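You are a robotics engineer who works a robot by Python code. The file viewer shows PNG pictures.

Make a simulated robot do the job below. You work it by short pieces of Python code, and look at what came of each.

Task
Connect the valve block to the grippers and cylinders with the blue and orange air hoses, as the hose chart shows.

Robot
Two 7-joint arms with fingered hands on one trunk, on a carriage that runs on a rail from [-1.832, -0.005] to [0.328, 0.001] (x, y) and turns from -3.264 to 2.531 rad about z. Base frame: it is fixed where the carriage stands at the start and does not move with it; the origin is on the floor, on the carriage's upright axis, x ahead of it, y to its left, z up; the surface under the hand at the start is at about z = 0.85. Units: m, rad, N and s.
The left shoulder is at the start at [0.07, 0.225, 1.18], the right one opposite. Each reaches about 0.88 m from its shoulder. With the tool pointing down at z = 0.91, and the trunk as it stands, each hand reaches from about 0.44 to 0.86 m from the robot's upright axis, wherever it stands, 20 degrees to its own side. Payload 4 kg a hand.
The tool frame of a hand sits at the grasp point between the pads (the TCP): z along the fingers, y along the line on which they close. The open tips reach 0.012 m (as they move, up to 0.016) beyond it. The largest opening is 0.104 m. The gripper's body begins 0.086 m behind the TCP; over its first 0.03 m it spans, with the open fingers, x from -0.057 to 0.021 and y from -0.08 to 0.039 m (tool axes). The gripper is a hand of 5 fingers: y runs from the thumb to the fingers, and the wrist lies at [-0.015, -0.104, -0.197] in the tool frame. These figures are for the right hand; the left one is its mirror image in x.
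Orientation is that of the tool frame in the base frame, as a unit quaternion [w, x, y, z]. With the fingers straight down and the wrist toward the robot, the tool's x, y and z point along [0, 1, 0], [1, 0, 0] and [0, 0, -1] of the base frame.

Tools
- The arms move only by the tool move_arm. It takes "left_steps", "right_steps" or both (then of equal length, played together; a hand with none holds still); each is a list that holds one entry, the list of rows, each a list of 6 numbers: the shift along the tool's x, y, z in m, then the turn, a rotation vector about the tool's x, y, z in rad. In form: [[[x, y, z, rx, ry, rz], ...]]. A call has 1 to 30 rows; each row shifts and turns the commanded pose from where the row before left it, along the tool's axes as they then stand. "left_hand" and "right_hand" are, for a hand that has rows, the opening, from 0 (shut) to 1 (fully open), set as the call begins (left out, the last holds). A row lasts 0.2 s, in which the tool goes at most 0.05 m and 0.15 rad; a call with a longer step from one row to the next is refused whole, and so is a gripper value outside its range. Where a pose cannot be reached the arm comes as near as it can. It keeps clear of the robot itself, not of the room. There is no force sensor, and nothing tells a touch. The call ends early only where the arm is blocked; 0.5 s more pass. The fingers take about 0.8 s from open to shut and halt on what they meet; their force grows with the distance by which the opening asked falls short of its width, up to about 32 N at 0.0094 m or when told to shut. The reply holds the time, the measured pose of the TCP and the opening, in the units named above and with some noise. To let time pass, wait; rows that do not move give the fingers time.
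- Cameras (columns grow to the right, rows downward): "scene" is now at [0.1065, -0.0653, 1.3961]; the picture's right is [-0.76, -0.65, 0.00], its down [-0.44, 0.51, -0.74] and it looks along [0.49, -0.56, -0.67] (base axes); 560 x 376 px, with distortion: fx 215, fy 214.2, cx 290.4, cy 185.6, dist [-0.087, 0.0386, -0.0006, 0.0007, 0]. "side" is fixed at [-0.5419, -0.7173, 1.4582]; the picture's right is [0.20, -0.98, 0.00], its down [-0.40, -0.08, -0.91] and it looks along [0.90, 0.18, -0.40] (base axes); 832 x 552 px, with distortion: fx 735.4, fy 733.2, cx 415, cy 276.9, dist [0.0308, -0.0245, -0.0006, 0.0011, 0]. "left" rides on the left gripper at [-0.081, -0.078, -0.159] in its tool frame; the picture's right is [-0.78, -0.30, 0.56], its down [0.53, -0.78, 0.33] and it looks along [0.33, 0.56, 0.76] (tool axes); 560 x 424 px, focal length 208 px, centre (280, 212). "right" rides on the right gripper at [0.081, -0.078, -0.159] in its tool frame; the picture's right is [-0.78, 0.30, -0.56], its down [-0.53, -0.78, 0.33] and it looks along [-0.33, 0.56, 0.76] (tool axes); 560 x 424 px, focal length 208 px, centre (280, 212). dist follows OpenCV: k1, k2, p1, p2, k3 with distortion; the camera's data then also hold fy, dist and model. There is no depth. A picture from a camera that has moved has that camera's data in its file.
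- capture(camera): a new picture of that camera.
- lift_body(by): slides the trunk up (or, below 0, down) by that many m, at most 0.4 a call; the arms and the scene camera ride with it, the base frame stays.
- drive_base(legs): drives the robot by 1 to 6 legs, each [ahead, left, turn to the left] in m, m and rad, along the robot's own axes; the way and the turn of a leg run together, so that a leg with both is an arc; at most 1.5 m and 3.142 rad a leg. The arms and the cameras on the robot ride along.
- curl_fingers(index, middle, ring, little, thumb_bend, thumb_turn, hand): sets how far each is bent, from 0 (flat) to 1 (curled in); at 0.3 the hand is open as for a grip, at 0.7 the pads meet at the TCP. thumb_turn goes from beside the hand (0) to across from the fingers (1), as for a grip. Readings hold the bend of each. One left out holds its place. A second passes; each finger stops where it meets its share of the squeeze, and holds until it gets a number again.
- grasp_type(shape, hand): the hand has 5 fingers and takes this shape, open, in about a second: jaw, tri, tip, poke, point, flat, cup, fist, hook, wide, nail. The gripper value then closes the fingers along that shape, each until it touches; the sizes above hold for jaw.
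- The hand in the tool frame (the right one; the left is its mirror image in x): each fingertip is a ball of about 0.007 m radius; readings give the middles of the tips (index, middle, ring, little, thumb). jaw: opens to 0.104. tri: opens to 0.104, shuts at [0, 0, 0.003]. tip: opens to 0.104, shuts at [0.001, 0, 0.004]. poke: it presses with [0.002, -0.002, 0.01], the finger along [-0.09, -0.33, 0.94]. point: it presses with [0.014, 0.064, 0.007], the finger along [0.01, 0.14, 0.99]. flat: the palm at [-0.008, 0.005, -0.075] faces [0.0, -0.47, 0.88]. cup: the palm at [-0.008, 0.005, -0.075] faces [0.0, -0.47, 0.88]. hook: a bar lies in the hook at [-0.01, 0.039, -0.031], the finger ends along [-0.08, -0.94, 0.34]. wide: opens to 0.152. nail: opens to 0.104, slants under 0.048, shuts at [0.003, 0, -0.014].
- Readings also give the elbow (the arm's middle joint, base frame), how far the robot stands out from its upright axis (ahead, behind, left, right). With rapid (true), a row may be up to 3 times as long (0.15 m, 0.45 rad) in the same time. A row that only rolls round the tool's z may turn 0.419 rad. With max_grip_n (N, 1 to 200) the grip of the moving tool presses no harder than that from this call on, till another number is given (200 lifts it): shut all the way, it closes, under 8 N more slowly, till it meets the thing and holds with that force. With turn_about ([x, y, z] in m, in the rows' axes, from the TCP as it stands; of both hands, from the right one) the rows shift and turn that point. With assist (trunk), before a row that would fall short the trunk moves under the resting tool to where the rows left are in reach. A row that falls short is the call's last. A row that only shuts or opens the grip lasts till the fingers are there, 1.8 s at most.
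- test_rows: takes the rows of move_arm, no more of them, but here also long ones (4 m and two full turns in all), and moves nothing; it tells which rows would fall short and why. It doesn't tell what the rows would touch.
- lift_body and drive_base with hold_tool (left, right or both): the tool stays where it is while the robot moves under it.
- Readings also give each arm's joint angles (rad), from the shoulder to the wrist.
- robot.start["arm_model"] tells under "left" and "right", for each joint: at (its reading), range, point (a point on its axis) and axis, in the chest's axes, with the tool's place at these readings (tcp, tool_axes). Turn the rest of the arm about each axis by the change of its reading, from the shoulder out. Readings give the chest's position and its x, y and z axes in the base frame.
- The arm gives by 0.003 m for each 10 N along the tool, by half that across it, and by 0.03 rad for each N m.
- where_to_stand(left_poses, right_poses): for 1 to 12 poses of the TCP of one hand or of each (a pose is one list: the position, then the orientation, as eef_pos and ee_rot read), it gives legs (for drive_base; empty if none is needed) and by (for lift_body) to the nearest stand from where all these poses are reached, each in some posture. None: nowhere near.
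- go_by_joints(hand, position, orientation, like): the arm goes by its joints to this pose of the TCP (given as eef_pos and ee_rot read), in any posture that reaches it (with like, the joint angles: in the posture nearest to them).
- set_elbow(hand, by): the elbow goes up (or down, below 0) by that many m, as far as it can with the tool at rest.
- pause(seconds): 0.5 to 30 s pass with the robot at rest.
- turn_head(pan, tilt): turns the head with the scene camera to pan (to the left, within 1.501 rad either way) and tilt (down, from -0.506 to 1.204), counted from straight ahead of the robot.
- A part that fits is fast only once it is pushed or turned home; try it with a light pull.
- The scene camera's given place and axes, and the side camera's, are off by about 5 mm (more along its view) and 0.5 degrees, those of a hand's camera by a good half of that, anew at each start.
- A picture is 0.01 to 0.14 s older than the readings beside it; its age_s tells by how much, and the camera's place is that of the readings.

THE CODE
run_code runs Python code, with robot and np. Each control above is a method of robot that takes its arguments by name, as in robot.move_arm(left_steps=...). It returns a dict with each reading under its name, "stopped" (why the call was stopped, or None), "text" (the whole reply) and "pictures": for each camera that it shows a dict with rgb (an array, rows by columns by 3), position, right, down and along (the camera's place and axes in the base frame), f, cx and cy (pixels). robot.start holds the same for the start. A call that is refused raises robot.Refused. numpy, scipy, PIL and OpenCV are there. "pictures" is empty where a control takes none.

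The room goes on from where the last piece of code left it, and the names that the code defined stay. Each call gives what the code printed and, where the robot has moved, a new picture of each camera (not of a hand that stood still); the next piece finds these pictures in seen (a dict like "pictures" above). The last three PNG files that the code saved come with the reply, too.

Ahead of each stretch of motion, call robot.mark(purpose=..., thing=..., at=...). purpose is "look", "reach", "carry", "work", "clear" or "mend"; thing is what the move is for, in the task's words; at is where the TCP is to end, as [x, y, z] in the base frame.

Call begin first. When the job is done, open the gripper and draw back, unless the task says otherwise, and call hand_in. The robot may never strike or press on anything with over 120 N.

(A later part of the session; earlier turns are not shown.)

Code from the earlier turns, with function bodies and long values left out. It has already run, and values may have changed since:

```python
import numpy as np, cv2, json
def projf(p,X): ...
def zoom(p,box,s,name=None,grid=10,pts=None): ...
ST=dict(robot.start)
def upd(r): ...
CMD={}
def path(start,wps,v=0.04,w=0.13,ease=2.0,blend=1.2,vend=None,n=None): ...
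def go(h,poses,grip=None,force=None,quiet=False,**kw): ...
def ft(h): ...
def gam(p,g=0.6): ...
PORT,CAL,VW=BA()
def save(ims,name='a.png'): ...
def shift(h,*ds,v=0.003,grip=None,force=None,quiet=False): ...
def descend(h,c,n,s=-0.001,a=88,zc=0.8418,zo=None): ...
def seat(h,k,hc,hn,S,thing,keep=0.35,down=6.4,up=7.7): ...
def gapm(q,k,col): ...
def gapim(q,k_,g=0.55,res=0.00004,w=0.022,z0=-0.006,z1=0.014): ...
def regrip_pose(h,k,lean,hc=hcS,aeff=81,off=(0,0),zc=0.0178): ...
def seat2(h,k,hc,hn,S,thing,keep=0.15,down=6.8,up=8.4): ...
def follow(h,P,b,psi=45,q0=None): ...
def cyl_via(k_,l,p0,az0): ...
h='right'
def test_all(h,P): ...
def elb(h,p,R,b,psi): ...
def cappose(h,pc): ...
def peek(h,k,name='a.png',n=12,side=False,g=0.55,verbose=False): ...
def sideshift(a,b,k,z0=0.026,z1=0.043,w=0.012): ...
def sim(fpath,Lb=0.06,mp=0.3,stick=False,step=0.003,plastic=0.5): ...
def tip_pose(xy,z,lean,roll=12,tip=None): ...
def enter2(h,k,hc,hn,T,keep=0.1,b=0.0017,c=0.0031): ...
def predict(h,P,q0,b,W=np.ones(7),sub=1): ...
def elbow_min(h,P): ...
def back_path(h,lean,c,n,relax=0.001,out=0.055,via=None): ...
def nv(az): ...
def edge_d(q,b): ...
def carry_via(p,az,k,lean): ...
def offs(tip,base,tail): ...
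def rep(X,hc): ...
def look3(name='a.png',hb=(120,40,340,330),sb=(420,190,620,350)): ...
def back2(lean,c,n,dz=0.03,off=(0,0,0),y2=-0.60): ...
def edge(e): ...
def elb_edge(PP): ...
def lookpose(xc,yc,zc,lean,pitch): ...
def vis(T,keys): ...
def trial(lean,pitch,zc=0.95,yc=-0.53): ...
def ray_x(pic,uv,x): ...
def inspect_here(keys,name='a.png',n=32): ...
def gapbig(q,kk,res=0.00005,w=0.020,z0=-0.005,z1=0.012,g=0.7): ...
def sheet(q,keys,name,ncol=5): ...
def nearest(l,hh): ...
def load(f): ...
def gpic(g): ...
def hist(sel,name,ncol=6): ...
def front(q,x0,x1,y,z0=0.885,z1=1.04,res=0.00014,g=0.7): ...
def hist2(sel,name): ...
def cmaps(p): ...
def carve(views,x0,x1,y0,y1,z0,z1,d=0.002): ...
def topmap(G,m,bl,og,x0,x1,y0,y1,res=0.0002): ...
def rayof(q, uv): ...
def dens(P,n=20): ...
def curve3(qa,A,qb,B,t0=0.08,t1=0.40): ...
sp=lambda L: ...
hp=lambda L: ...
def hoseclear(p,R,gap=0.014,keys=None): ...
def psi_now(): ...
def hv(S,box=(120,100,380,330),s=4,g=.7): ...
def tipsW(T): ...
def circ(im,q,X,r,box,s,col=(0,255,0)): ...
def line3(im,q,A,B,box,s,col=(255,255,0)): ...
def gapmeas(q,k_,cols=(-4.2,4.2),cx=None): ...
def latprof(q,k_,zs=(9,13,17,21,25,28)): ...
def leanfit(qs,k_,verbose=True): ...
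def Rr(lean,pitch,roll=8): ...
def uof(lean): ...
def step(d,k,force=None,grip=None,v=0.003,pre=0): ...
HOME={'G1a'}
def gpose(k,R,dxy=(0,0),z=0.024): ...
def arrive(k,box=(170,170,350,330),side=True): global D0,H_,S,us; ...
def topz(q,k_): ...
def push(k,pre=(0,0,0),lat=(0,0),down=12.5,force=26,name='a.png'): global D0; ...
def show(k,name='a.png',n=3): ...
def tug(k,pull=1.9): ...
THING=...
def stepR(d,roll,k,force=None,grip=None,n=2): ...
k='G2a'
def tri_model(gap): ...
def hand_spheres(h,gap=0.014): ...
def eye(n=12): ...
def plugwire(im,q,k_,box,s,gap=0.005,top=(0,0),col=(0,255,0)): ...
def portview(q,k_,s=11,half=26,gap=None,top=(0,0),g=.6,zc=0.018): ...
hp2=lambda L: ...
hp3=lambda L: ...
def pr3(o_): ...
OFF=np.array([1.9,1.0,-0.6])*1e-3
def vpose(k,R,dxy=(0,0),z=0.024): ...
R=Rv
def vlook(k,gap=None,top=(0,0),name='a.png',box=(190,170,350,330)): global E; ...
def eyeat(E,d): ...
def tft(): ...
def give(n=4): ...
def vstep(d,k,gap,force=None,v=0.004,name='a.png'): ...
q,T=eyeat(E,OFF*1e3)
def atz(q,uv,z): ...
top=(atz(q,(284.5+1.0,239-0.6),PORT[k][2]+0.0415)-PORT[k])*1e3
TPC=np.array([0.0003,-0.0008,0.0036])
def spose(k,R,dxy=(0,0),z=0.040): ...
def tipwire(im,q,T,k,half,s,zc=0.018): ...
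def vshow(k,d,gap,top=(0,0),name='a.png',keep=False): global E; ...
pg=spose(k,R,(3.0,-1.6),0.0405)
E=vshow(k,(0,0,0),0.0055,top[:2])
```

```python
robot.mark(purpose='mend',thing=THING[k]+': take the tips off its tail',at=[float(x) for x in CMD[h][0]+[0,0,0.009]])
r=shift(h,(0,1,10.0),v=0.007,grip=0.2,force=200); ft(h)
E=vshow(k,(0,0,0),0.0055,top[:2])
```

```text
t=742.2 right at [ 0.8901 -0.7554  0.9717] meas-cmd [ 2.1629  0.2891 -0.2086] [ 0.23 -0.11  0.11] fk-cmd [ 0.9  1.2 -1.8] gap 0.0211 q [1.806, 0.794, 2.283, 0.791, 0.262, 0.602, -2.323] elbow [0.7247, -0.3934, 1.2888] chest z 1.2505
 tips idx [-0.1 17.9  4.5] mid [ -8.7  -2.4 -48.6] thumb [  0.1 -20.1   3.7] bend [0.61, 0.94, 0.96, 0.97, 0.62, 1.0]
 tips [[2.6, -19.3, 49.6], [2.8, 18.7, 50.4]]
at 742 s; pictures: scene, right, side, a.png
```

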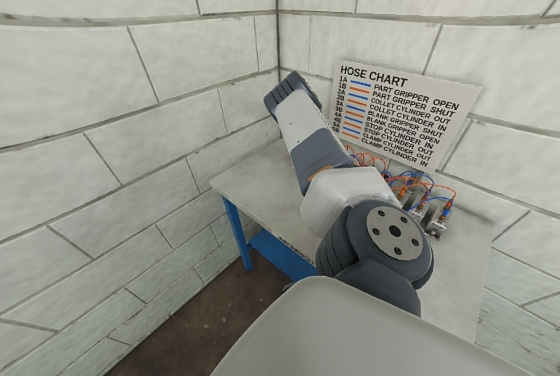

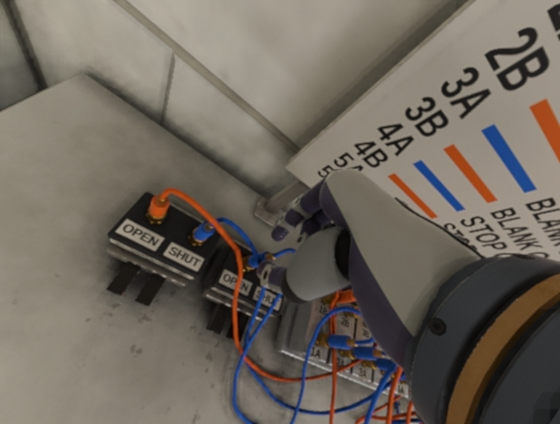

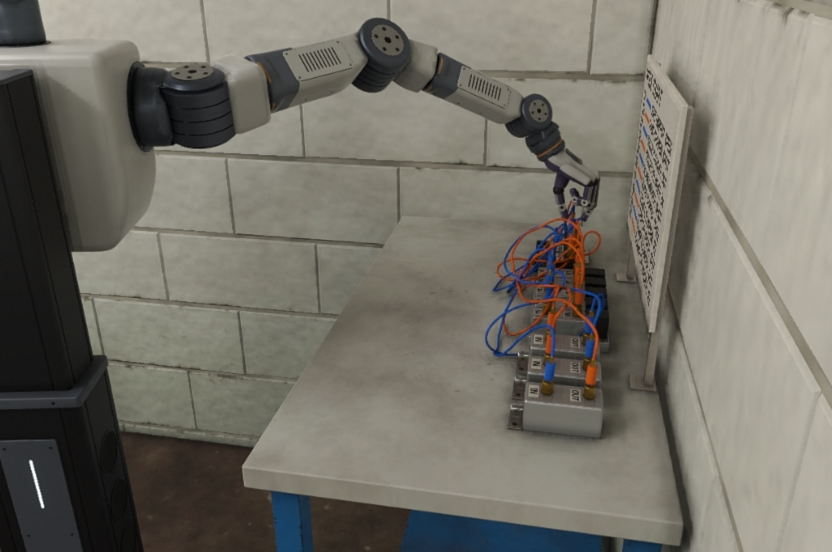

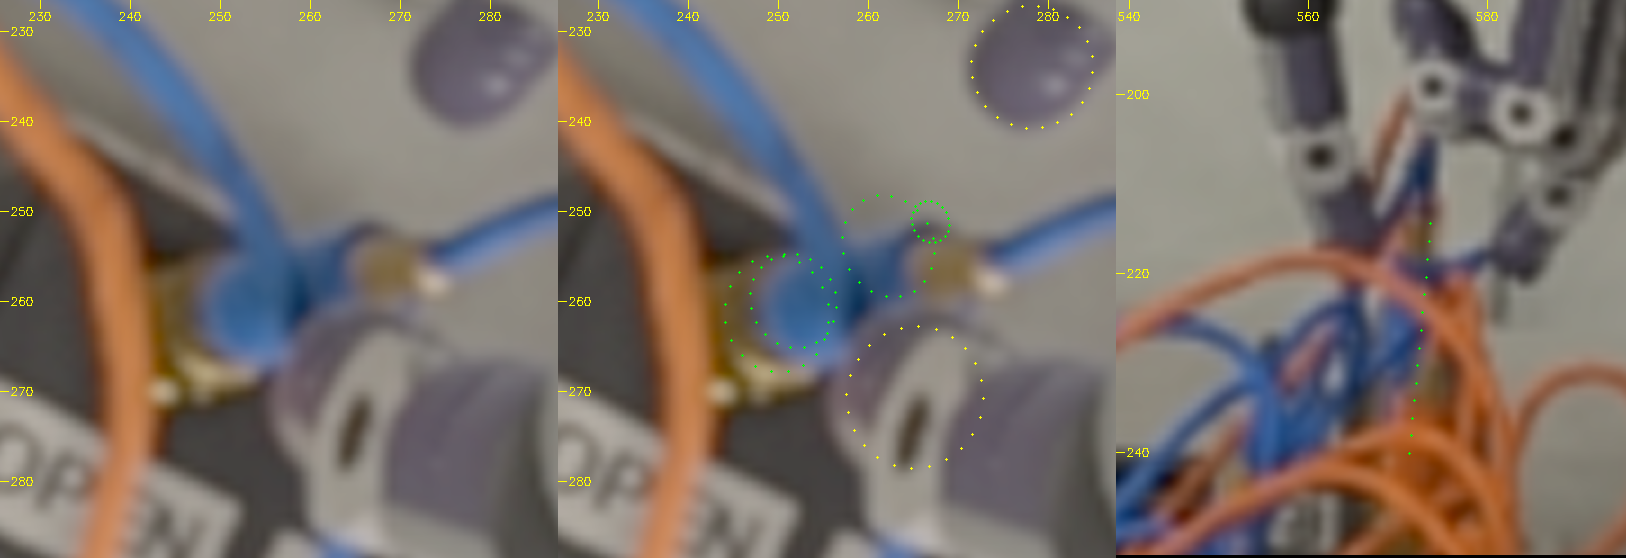

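```python
top=(atz(E['q'],(273.6,255.8),PORT[k][2]+0.0415)-PORT[k])*1e3; print('tail top',top.round(1))
pg=spose(k,R,top[:2]*0.93,0.0405); robot.mark(purpose='reach',thing=THING[k]+', to press it home',at=[float(x) for x in pg])
r=go(h,path(CMD[h],[(pg+[0,0,0.007],R,0.006),(pg,R,0.005)],ease=1),grip=0.14); ft(h)
E=vshow(k,(0,0,0),0.0055,top[:2])
```

```text
tail top [-4.6 -1.  41.5]
t=743.7 right at [ 0.882  -0.7565  0.9611] meas-cmd [ 1.324  -0.4823 -0.8086] [ 0.23 -0.11  0.11] fk-cmd [ 1.   1.  -2.2] gap 0.0078 q [1.801, 0.796, 2.293, 0.822, 0.265, 0.567, -2.33] elbow [0.7234, -0.3945, 1.2914] chest z 1.2505
 tips idx [ 0.8 10.7  3.8] mid [ -9.   -4.2 -49.4] thumb [  0.2 -12.8   2.7] bend [0.66, 0.95, 0.97, 0.98, 0.67, 1.0]
 tips [[-3.8, -12.4, 40.3], [-4.4, 11.1, 41.4]]
at 744 s; pictures: scene, right, side, a.png
```

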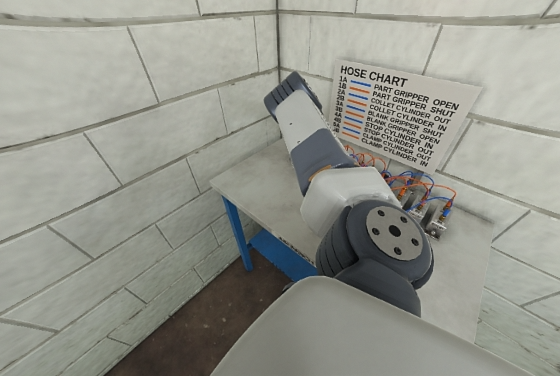

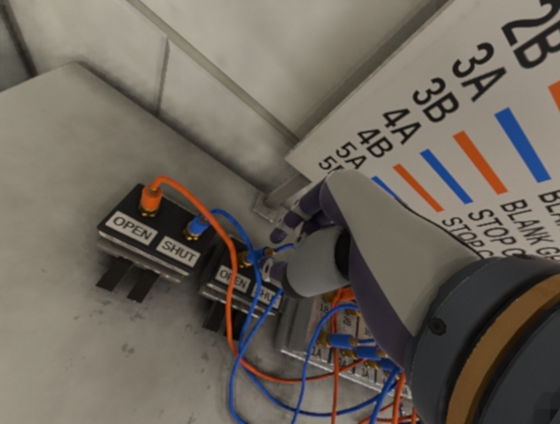

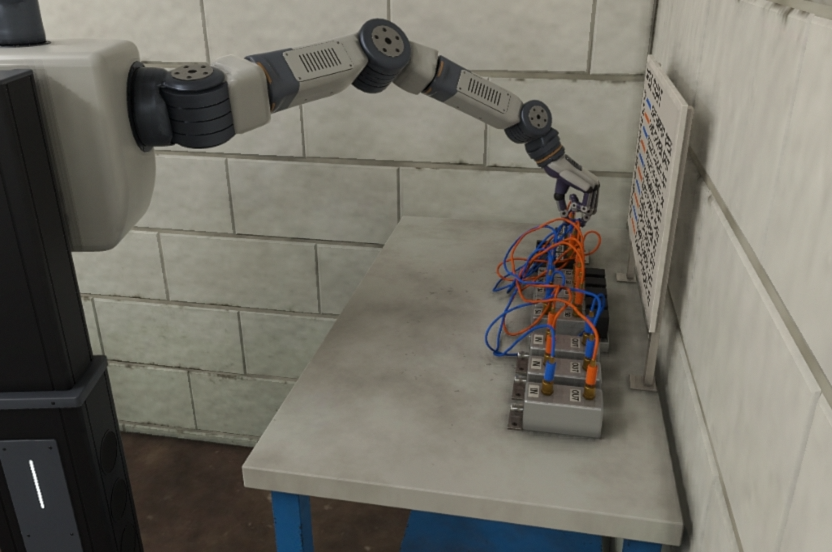

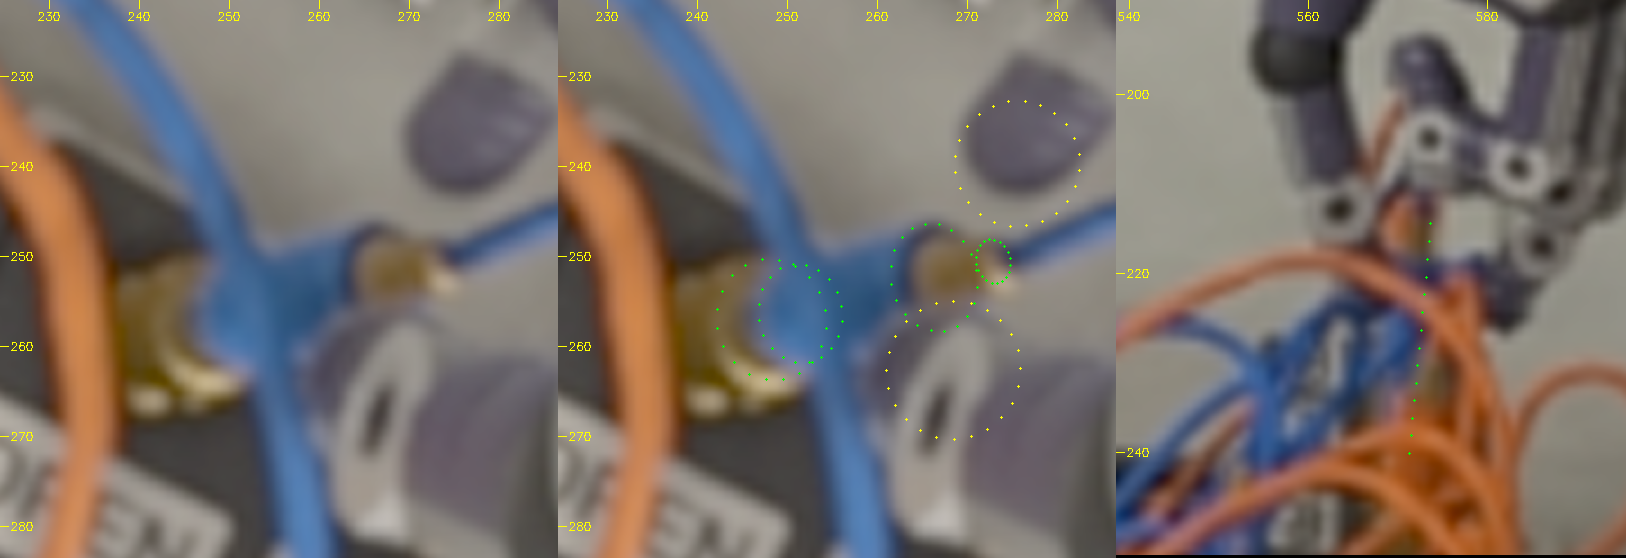

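```python
robot.mark(purpose='work',thing=THING[k]+': press it home',at=[float(x) for x in spose(k,R,(0,0),0.030)])
def vstep(d,k,gap,force=None,v=0.004,name='a.png',top=(0,0)):
    shift(h,d,v=v,grip=0 if force else None,force=force,quiet=True); ft(h); g=give(0)[0]
    print(' t',ST['t'],'give',g.round(1),'~%.0f N'%(g[2]/0.3)); vshow(k,g,gap,top,name=name); return g
r=go(h,[CMD[h]],grip=0,force=9,quiet=True); ft(h)
g=vstep((4.2,0.9,-6.0),k,0.0055,v=0.003)
```

```text
tips idx [1.6 7.  4.1] mid [ -8.8  -2.8 -53.8] thumb [ 0.2 -9.9  2.3] bend [0.69, 0.97, 0.99, 1.0, 0.69, 1.0]
 tips idx [1.6 7.  4.1] mid [ -8.5  -2.4 -58.3] thumb [ 0.2 -9.9  2.3] bend [0.69, 1.0, 1.0, 1.0, 0.69, 1.0]
 t 746.7 give [-0.1 -0.2  4.4] ~15 N
 tips [[1.2, -8.0, 38.4], [-0.2, 8.9, 40.2]]
at 747 s; pictures: scene, right, side, a.png
```

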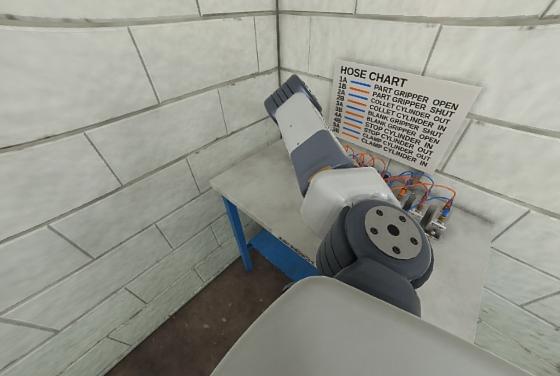

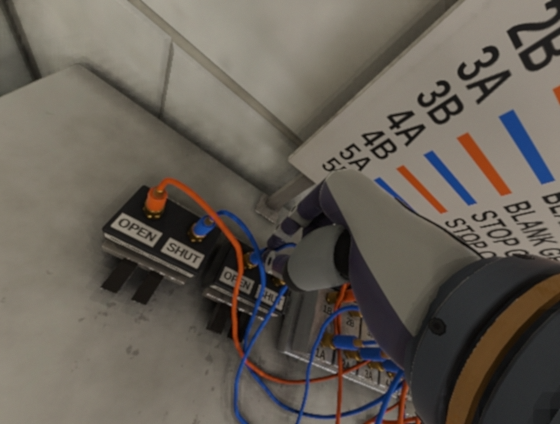

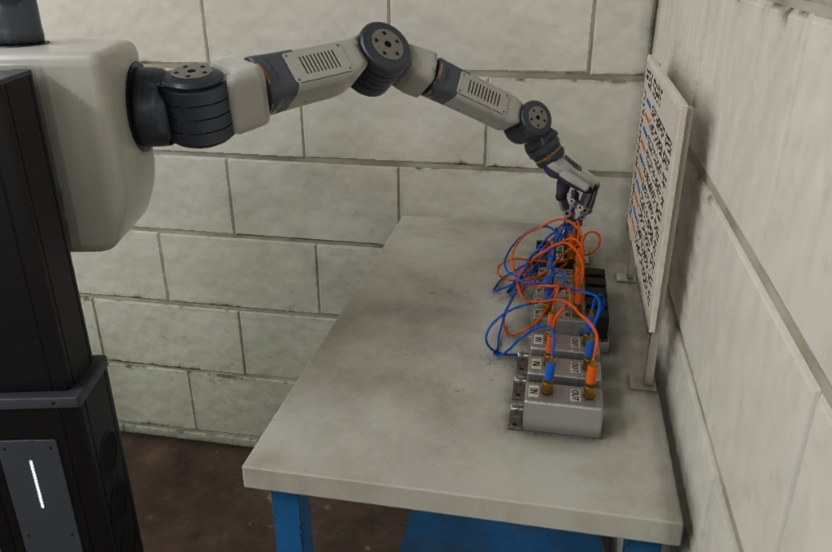

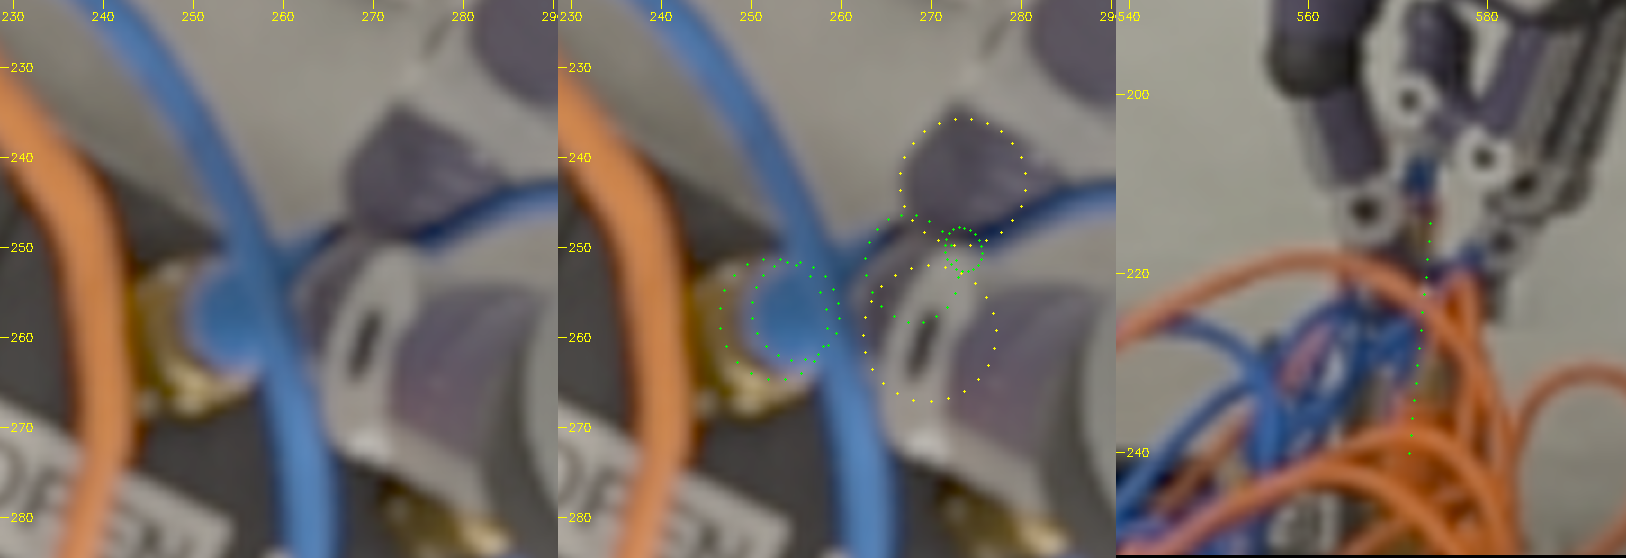

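```python
g=vstep((-0.4,-0.3,-9.0),k,0.005,v=0.003)
```

```text
tips idx [1.6 7.  4.1] mid [ -8.5  -2.4 -58.3] thumb [-1.1 -8.9  2.3] bend [0.69, 1.0, 1.0, 1.0, 0.69, 1.0]
 t 748.0 give [0.2 0.3 6.5] ~22 N
 tips [[1.1, -7.9, 31.5], [-1.6, 8.0, 33.3]]
at 748 s; pictures: scene, right, side, a.png
```

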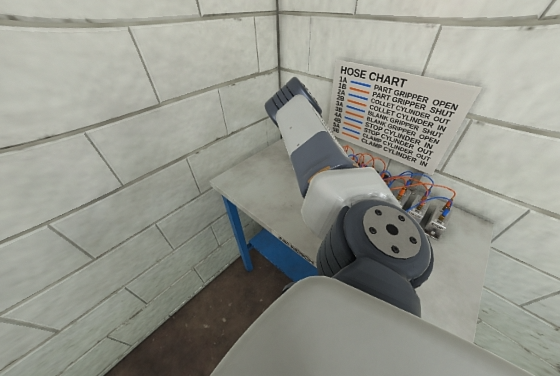

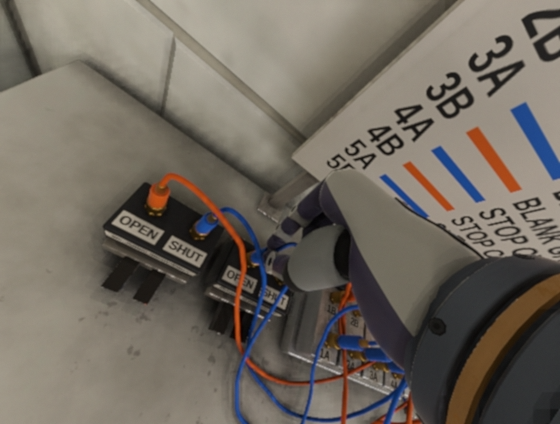

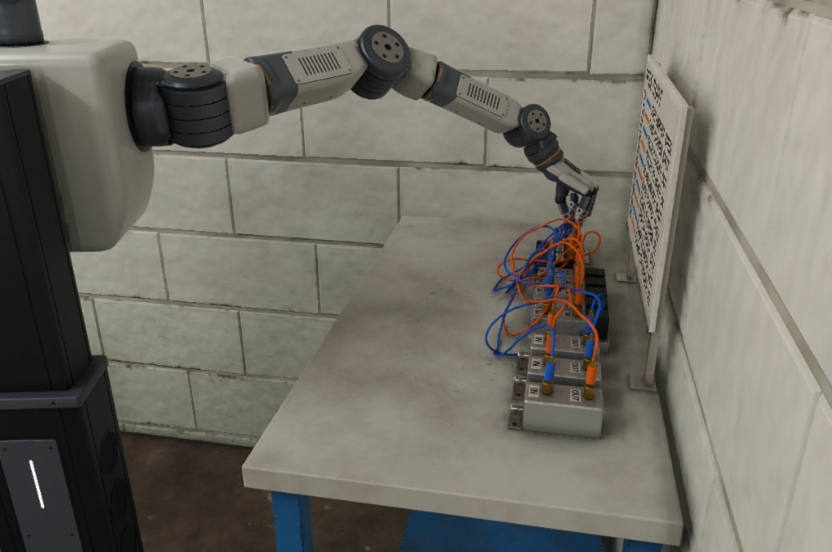

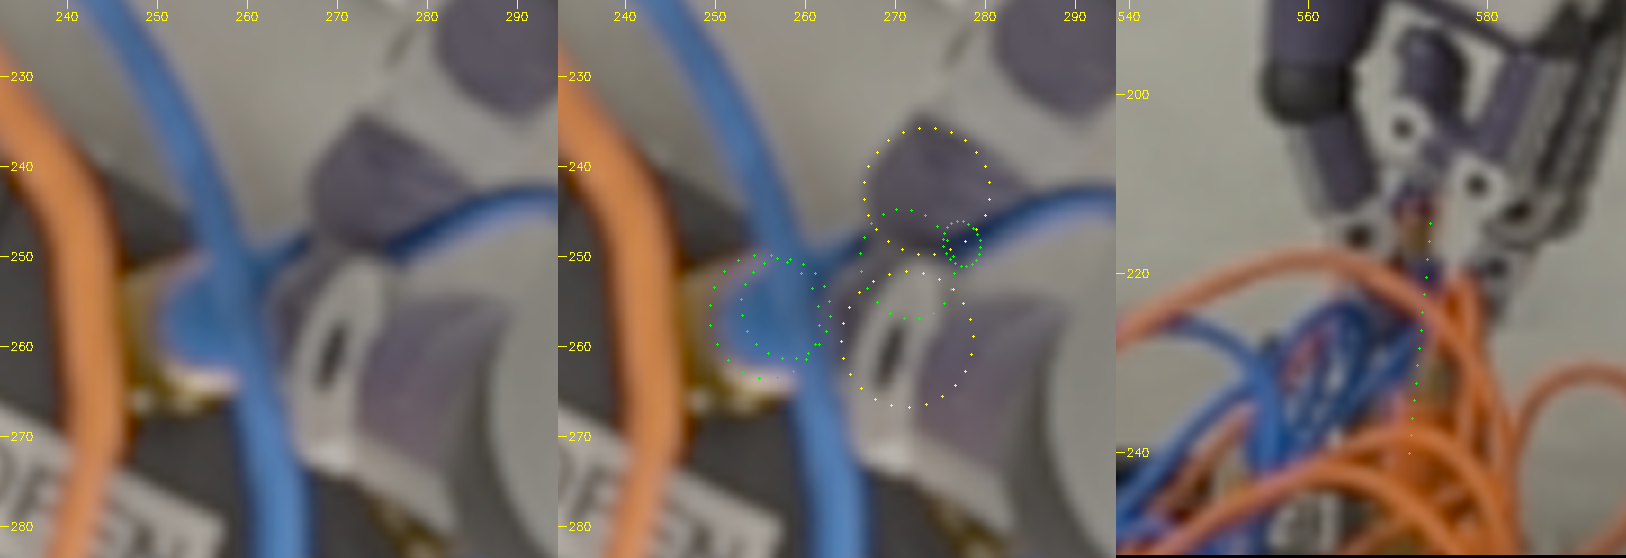

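```python
g=vstep((0,0,-4.5),k,0.0,v=0.004); i_push=E['im']
g=vstep((0,0,g[2]+3.0),k,0.0,v=0.006,name='b.png')
i1=portview(E['q'],k,gap=0,s=9,half=31,g=.5); save([i_push,E['im'],i1],'a.png')
```

```text
tips idx [1.  6.1 3.4] mid [ -8.5  -2.4 -58.3] thumb [-0.8 -8.   2.1] bend [0.7, 1.0, 1.0, 1.0, 0.69, 1.0]
 t 748.7 give [2.3 0.8 9.6] ~32 N
 tips [[2.5, -6.4, 30.8], [0.7, 7.7, 32.1]]
 tips idx [1.  6.1 3.4] mid [ -8.5  -2.4 -58.3] thumb [-0.8 -8.6  3.2] bend [0.7, 1.0, 1.0, 1.0, 0.69, 1.0]
 t 749.8 give [ 1.5  0.6 -0.1] ~-0 N
 tips [[1.8, -6.6, 33.7], [-0.0, 8.1, 33.9]]
at 750 s; pictures: scene, side, b.png, a.png
```

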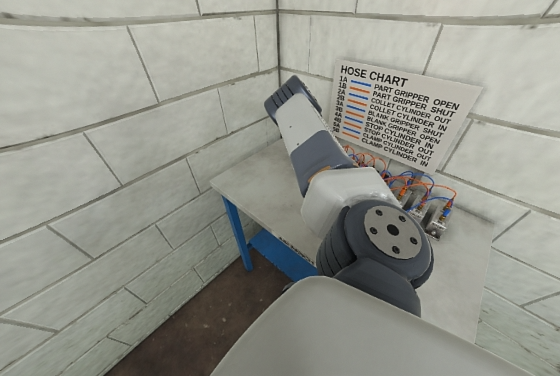

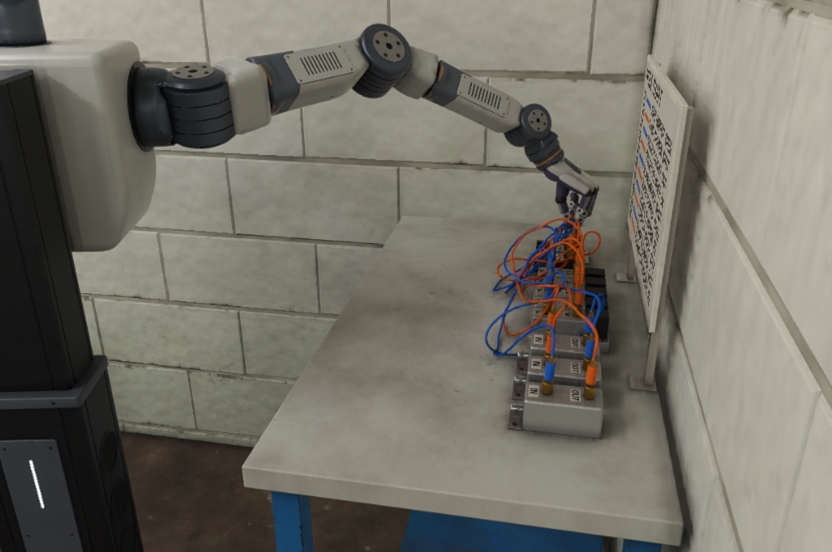

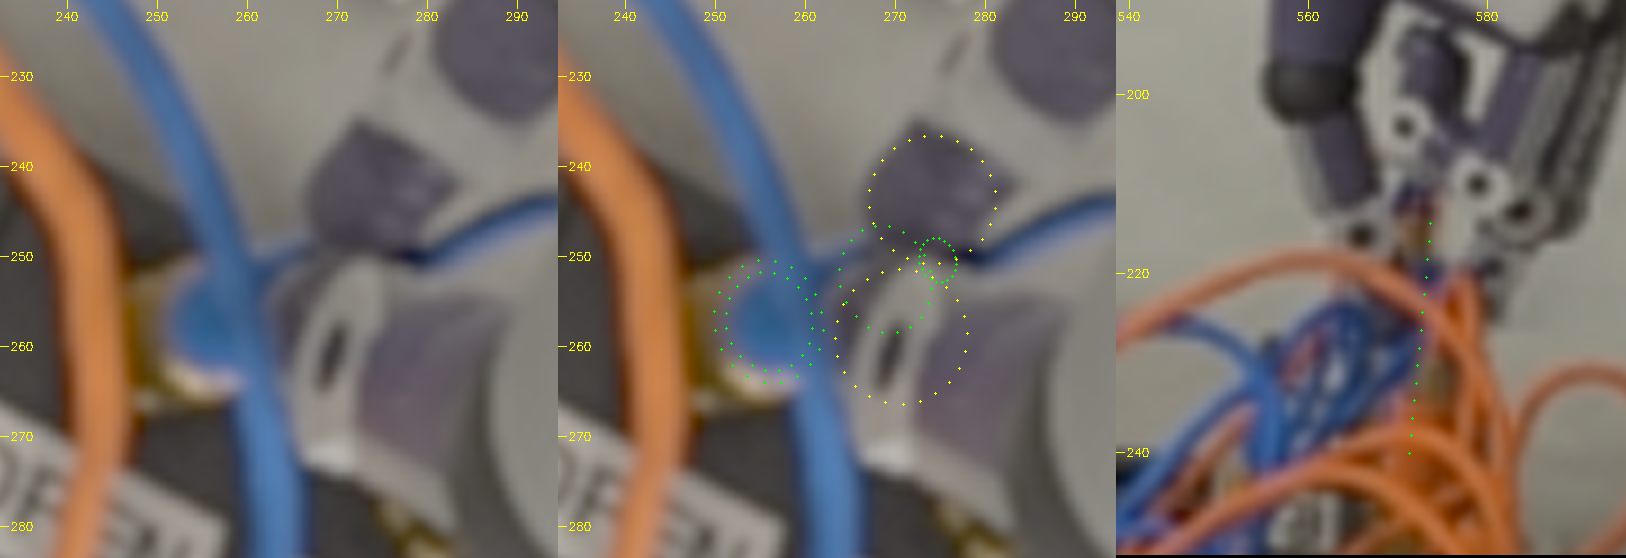

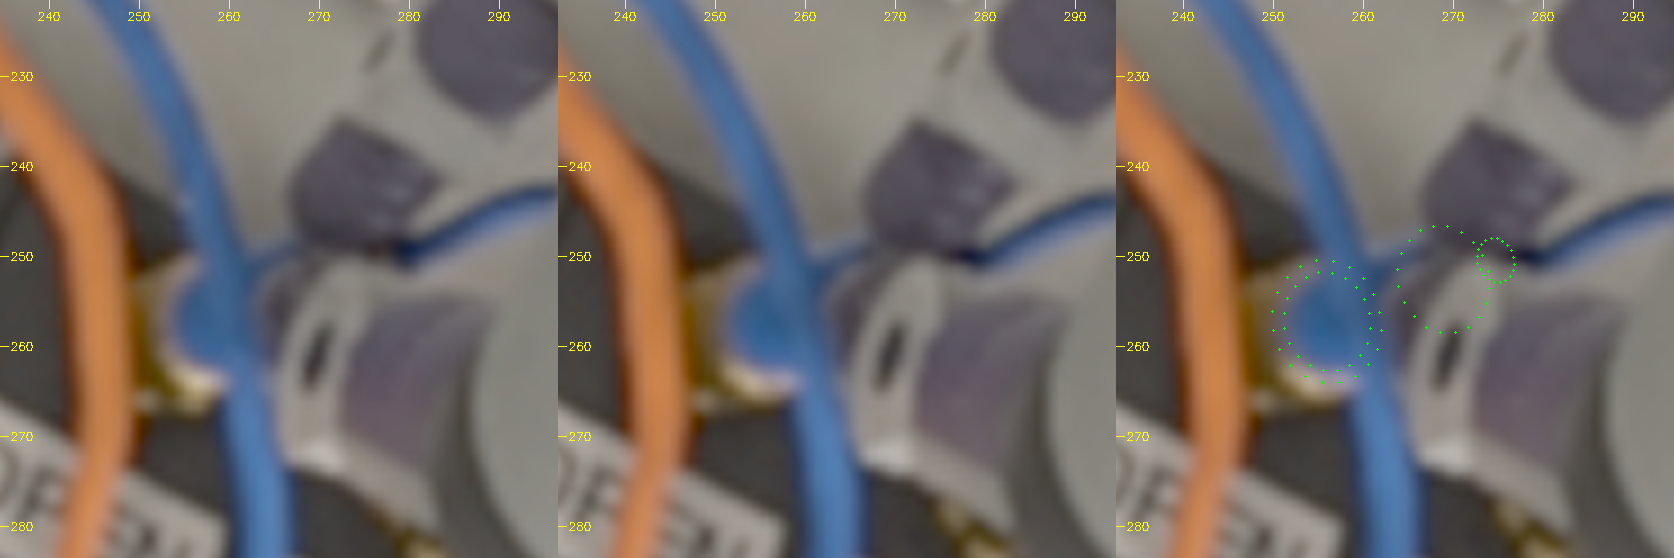

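```python
g=vstep((0,0,3.2),k,0.0,v=0.004,name='b.png'); iA=portview(E['q'],k,gap=0,s=9,half=31,g=.5)
HOME.add('G2a'); k='G2b'; hov=spose(k,R,(-1,0),0.080); p0=CMD[h][0]
robot.mark(purpose='reach',thing=THING[k]+', to press it home',at=[float(x) for x in spose(k,R)])
P=[(p0+[0,0,-0.001],R)]+path((p0,R),[(p0+[0,0,0.044],R,0.016),(hov,R,0.02)],ease=1.4)
r=go(h,P,grip=0.17,force=200); ft(h)
E=eye(); q,T=eyeat(E,OFF*1e3); E['q']=q; E['T']=T; EH=E
save([iA,portview(q,'G2a',gap=0,s=9,half=22,g=.5),portview(q,k,gap=0.0062,top=(-2,-1),s=9,half=31,g=.5)],'b.png'); save([zoom(gam(q,.6),(180,180,380,380),5)],'a.png')
```

```text
tips idx [2.  0.9 2. ] mid [ -8.   -1.9 -59.9] thumb [-0.1 -6.5  2.2] bend [0.72, 1.0, 1.0, 1.0, 0.69, 1.0]
 t 750.6 give [1.3 0.1 1.1] ~4 N
 tips [[2.6, -1.9, 39.5], [0.5, 5.5, 39.3]]
t=752.6 right at [ 0.8416 -0.7551  1.0004] meas-cmd [ 1.7751  0.0491 -0.966 ] [ 0.   -0.23  0.23] fk-cmd [ 1.6  0.3 -0.3] gap 0.0189 q [2.039, 0.757, 2.176, 1.065, 0.234, 0.466, -2.429] elbow [0.7137, -0.3898, 1.3472] chest z 1.2514
 tips idx [ 0.3 15.5  3.5] mid [ -8.7  -3.2 -46.8] thumb [ -0.4 -16.8   2.8] bend [0.63, 0.93, 0.95, 0.96, 0.63, 1.0]
at 753 s; pictures: scene, right, side, b.png, a.png
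```

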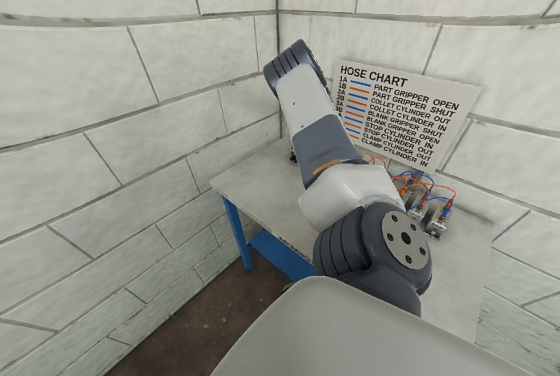

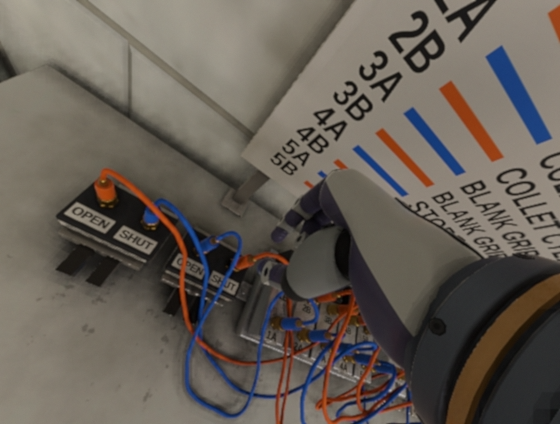

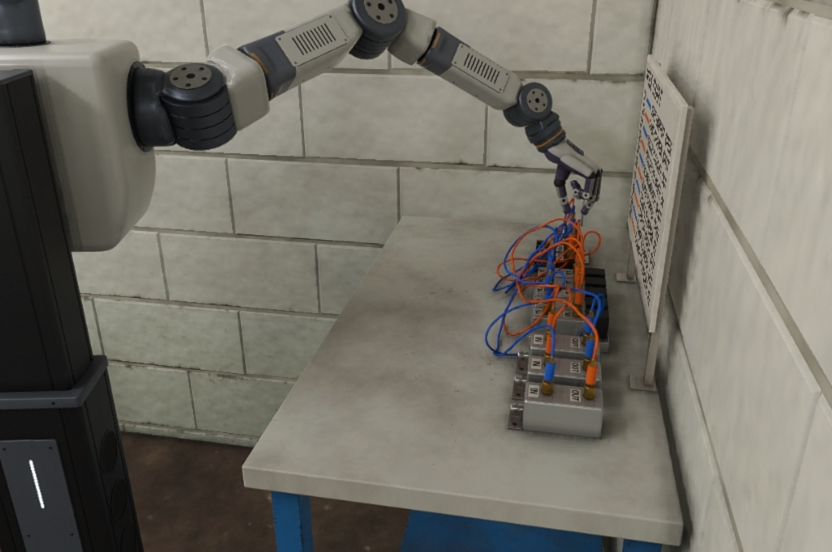

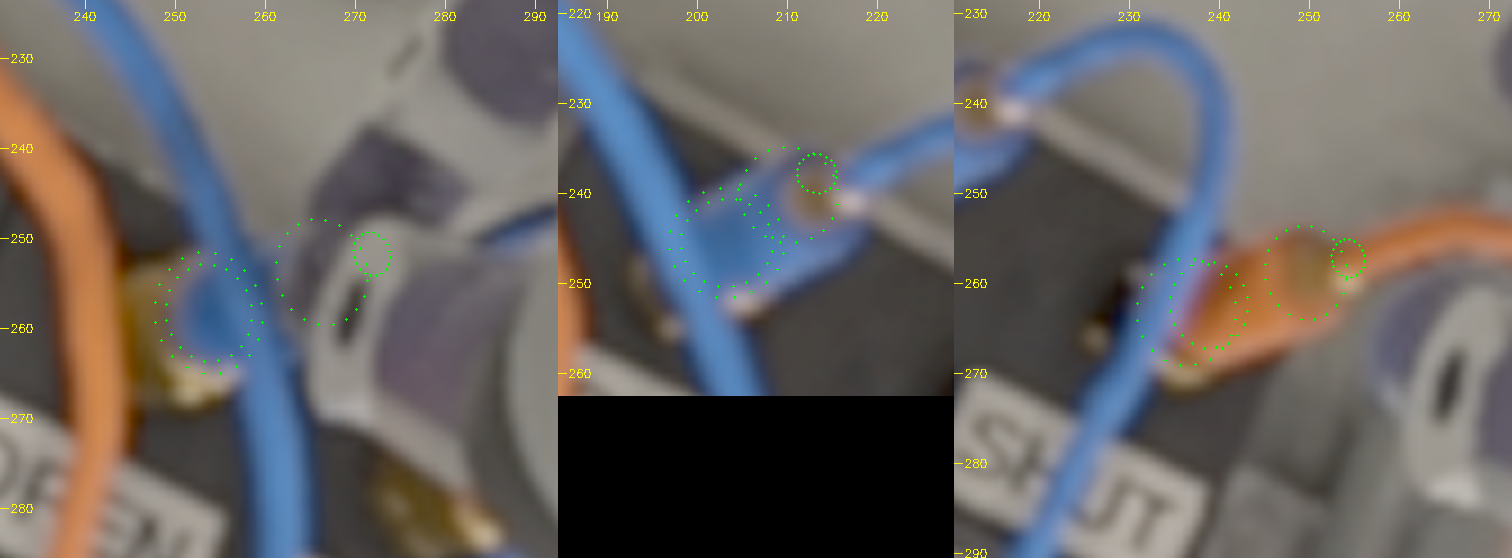

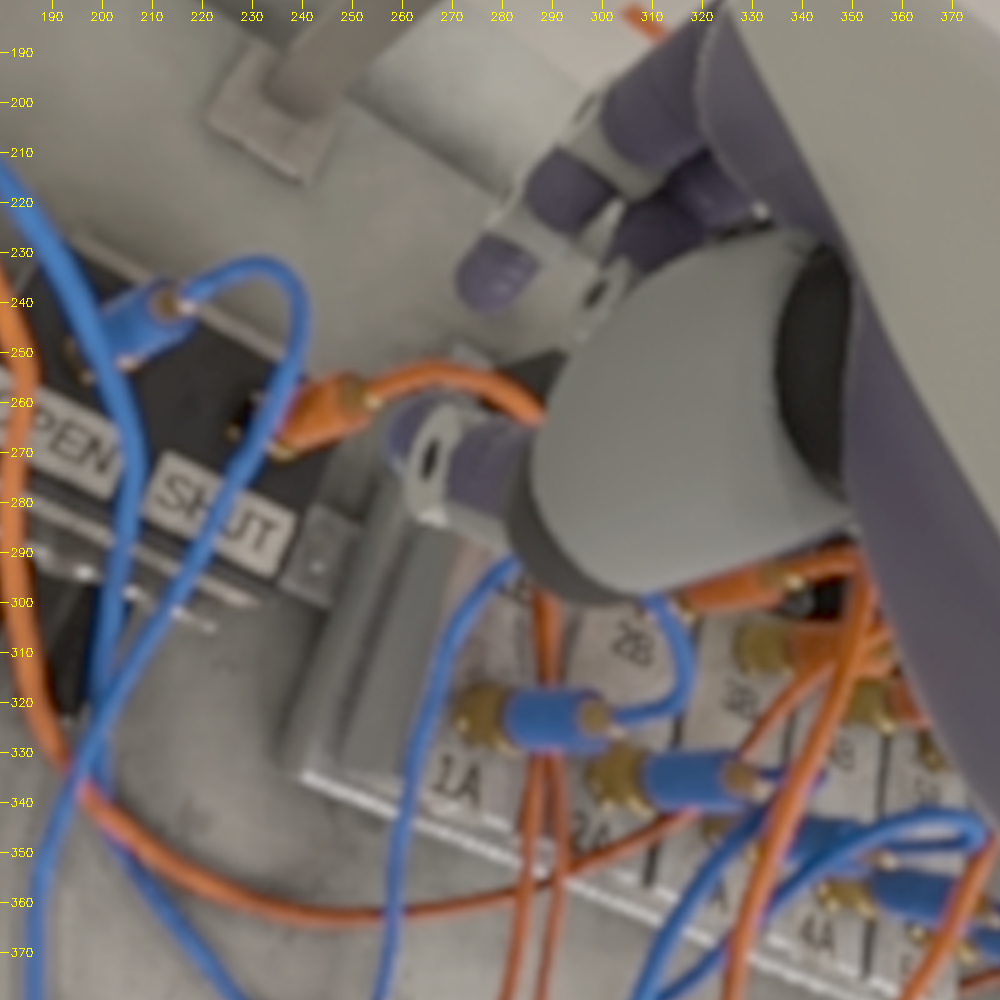

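```python
E=eye(24); q,T=eyeat(E,OFF*1e3); E['q']=q; E['T']=T; EH=E
a=[portview(q,'G1a',gap=0,s=12,half=17,g=.5),portview(q,'G1b',gap=0,s=12,half=17,g=.5),portview(q,'G2a',gap=0,top=(-3.5,1),s=12,half=17,g=.5),portview(q,'G2a',gap=0.004,top=(-2,2.5),s=12,half=17,g=.5)]
b=[portview(q,kk,s=12,half=17,g=.5) for kk in ('G1a','G1b','G2a','G2b')]
save([np.vstack([np.hstack(a),np.hstack(b)])],'a.png')
```

```text
at 753 s; pictures: a.png
```

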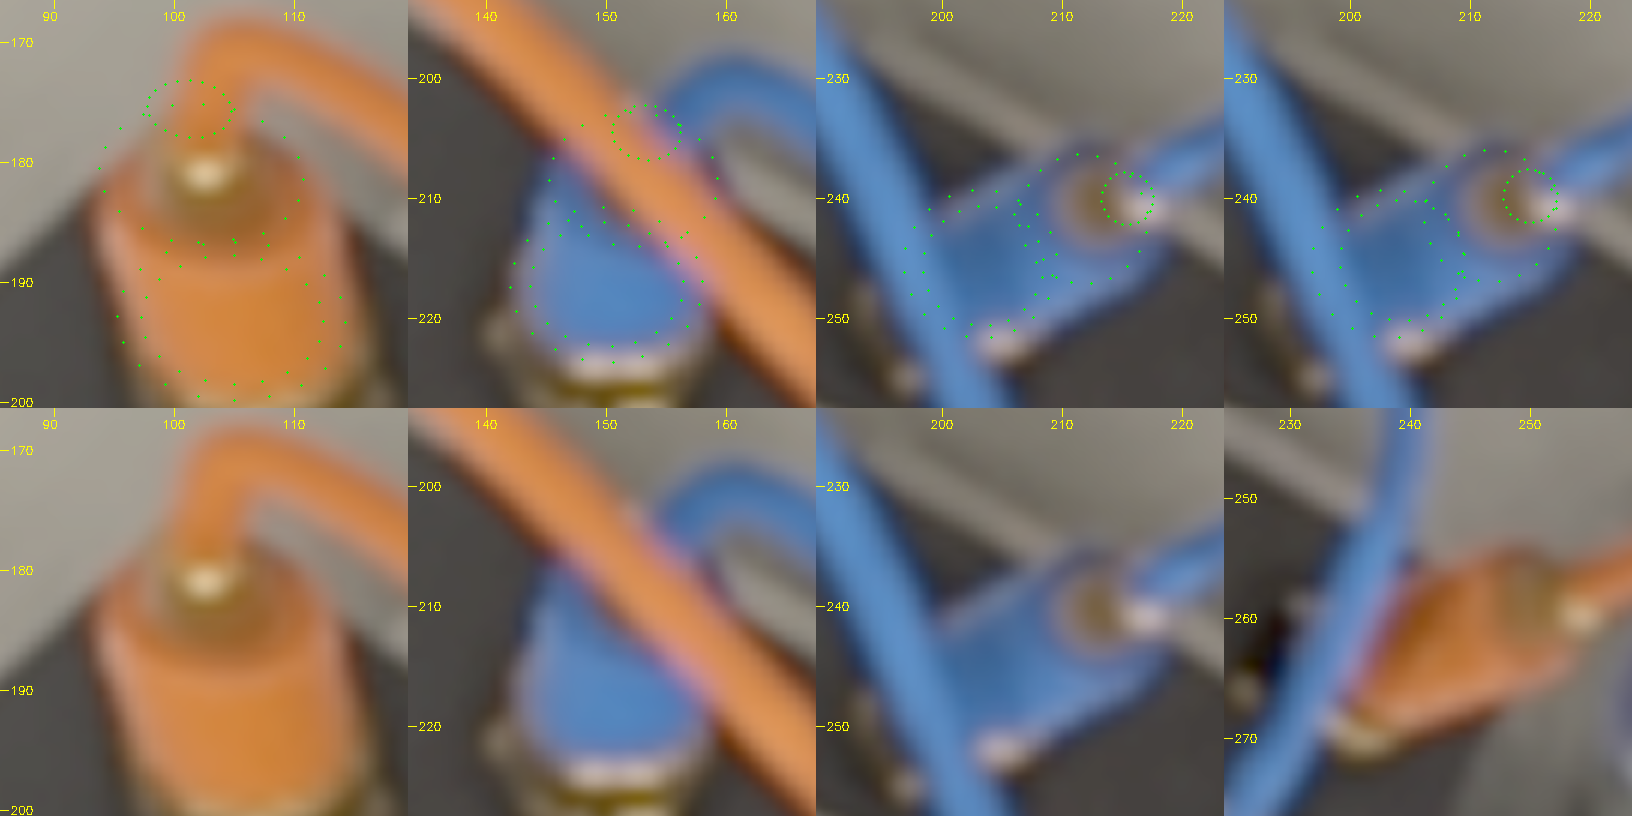

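```python
HOME.discard('G2a'); k='G2a'; TPC=np.array([0.0007,-0.0010,0.0033]); OFF=np.array([1.7,0.5,-0.6])*1e-3
pg=spose(k,R,(-2.6,1.2),0.040); robot.mark(purpose='mend',thing=THING[k]+': press it home again',at=[float(x) for x in pg])
r=go(h,path(CMD[h],[(pg+[0,0,0.036],R,0.018),(pg,R,0.010)],ease=1.4)); ft(h)
E=vshow(k,(0,0,0),0.002,(-2.7,1.2))
```

```text
t=754.5 right at [ 0.8828 -0.7529  0.9612] meas-cmd [0.6629 0.6891 0.0914] [ 0.   -0.11  0.11] fk-cmd [ 0.9  1.2 -1.9] gap 0.0189 q [1.801, 0.791, 2.297, 0.829, 0.258, 0.564, -2.323] elbow [0.7269, -0.3938, 1.2909] chest z 1.2514
 tips idx [ 0.3 15.5  3.5] mid [ -8.7  -3.2 -46.8] thumb [ -0.4 -16.8   2.8] bend [0.63, 0.93, 0.95, 0.96, 0.63, 1.0]
 tips [[-3.0, -15.3, 39.8], [-3.7, 17.0, 40.5]]
at 755 s; pictures: scene, right, side, a.png
```

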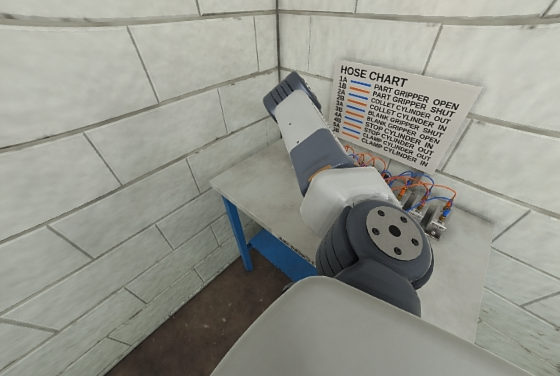

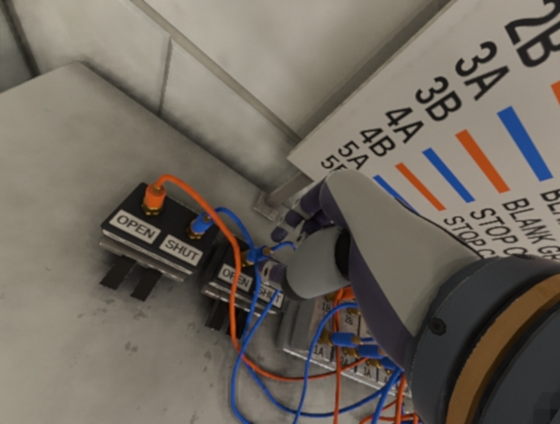

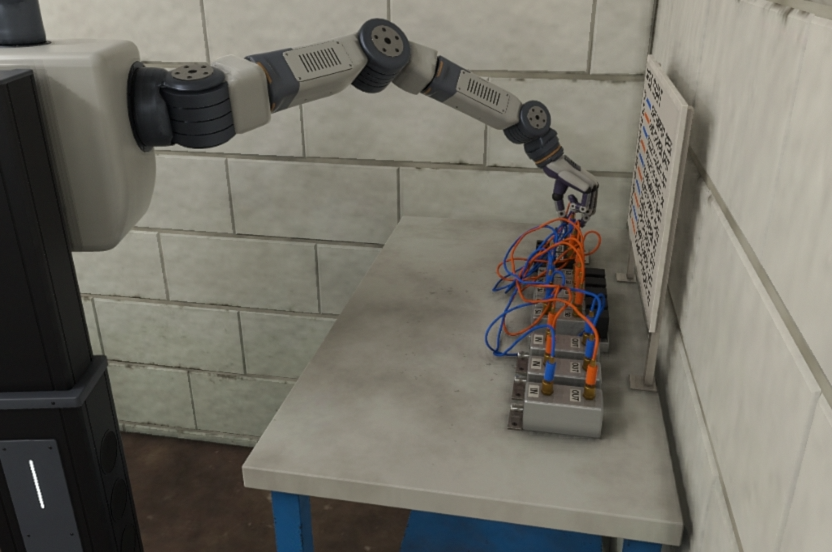

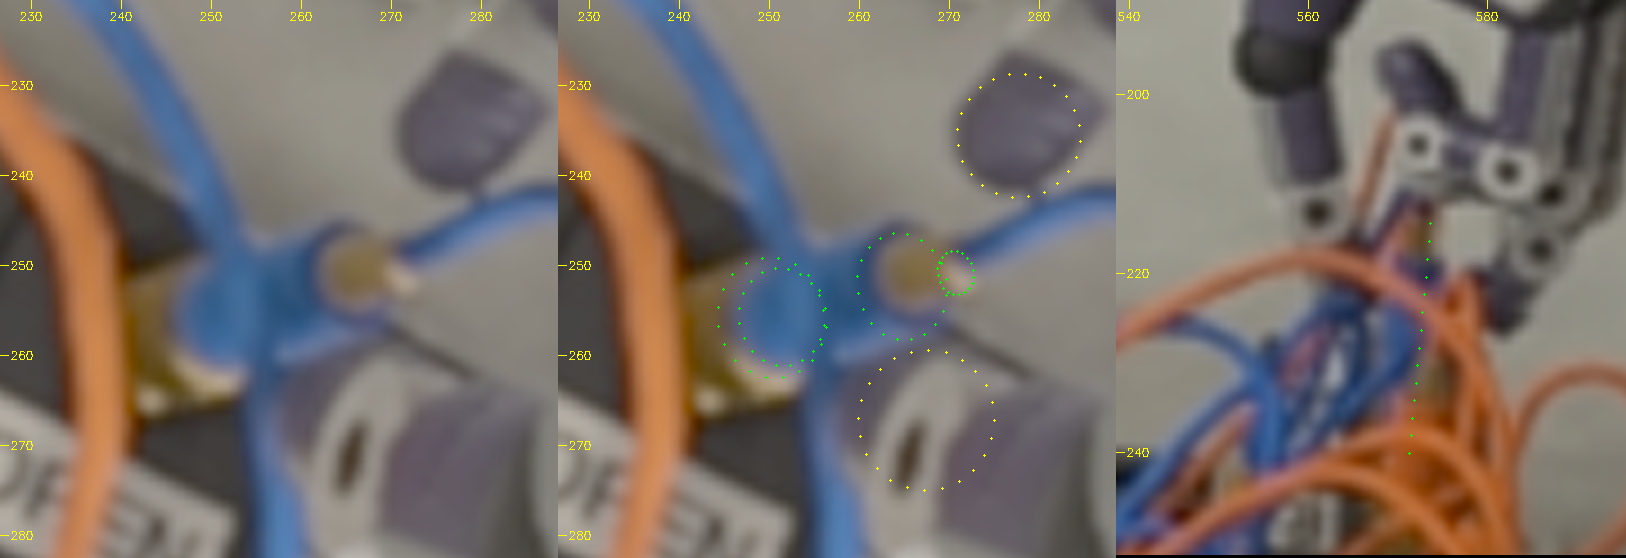

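```python
pg=spose(k,R,(-3.2,0.6),0.0355)
robot.mark(purpose='work',thing=THING[k]+': press it home',at=[float(x) for x in spose(k,R,(0,0),0.031)])
r=go(h,path(CMD[h],[(pg,R)],v=0.005,ease=1),quiet=True)
r=go(h,[CMD[h]],grip=0,force=8,quiet=True); ft(h)
p=CMD[h][0]; r=go(h,path(CMD[h],[(p+np.array([2.8,-0.5,-5.0])*1e-3,R),(p+np.array([3.0,-0.6,-14.0])*1e-3,R)],v=0.003,ease=1),quiet=True); ft(h); g=give(0)[0]; print(g.round(1)); E=vshow(k,g,0.0)
```

```text
tips idx [0.9 7.  4. ] mid [ -7.9  -3.2 -52.2] thumb [-0.3 -8.9  3.6] bend [0.68, 0.97, 0.99, 1.0, 0.69, 1.0]
 tips idx [0.9 7.  4. ] mid [ -8.6  -2.6 -58.2] thumb [-1.2 -8.8  3.2] bend [0.68, 1.0, 1.0, 1.0, 0.7, 1.0]
[-0.9  1.2 10.4]
 tips [[-0.9, -6.8, 31.2], [-3.0, 9.0, 32.0]]
at 758 s; pictures: scene, right, side, a.png
```

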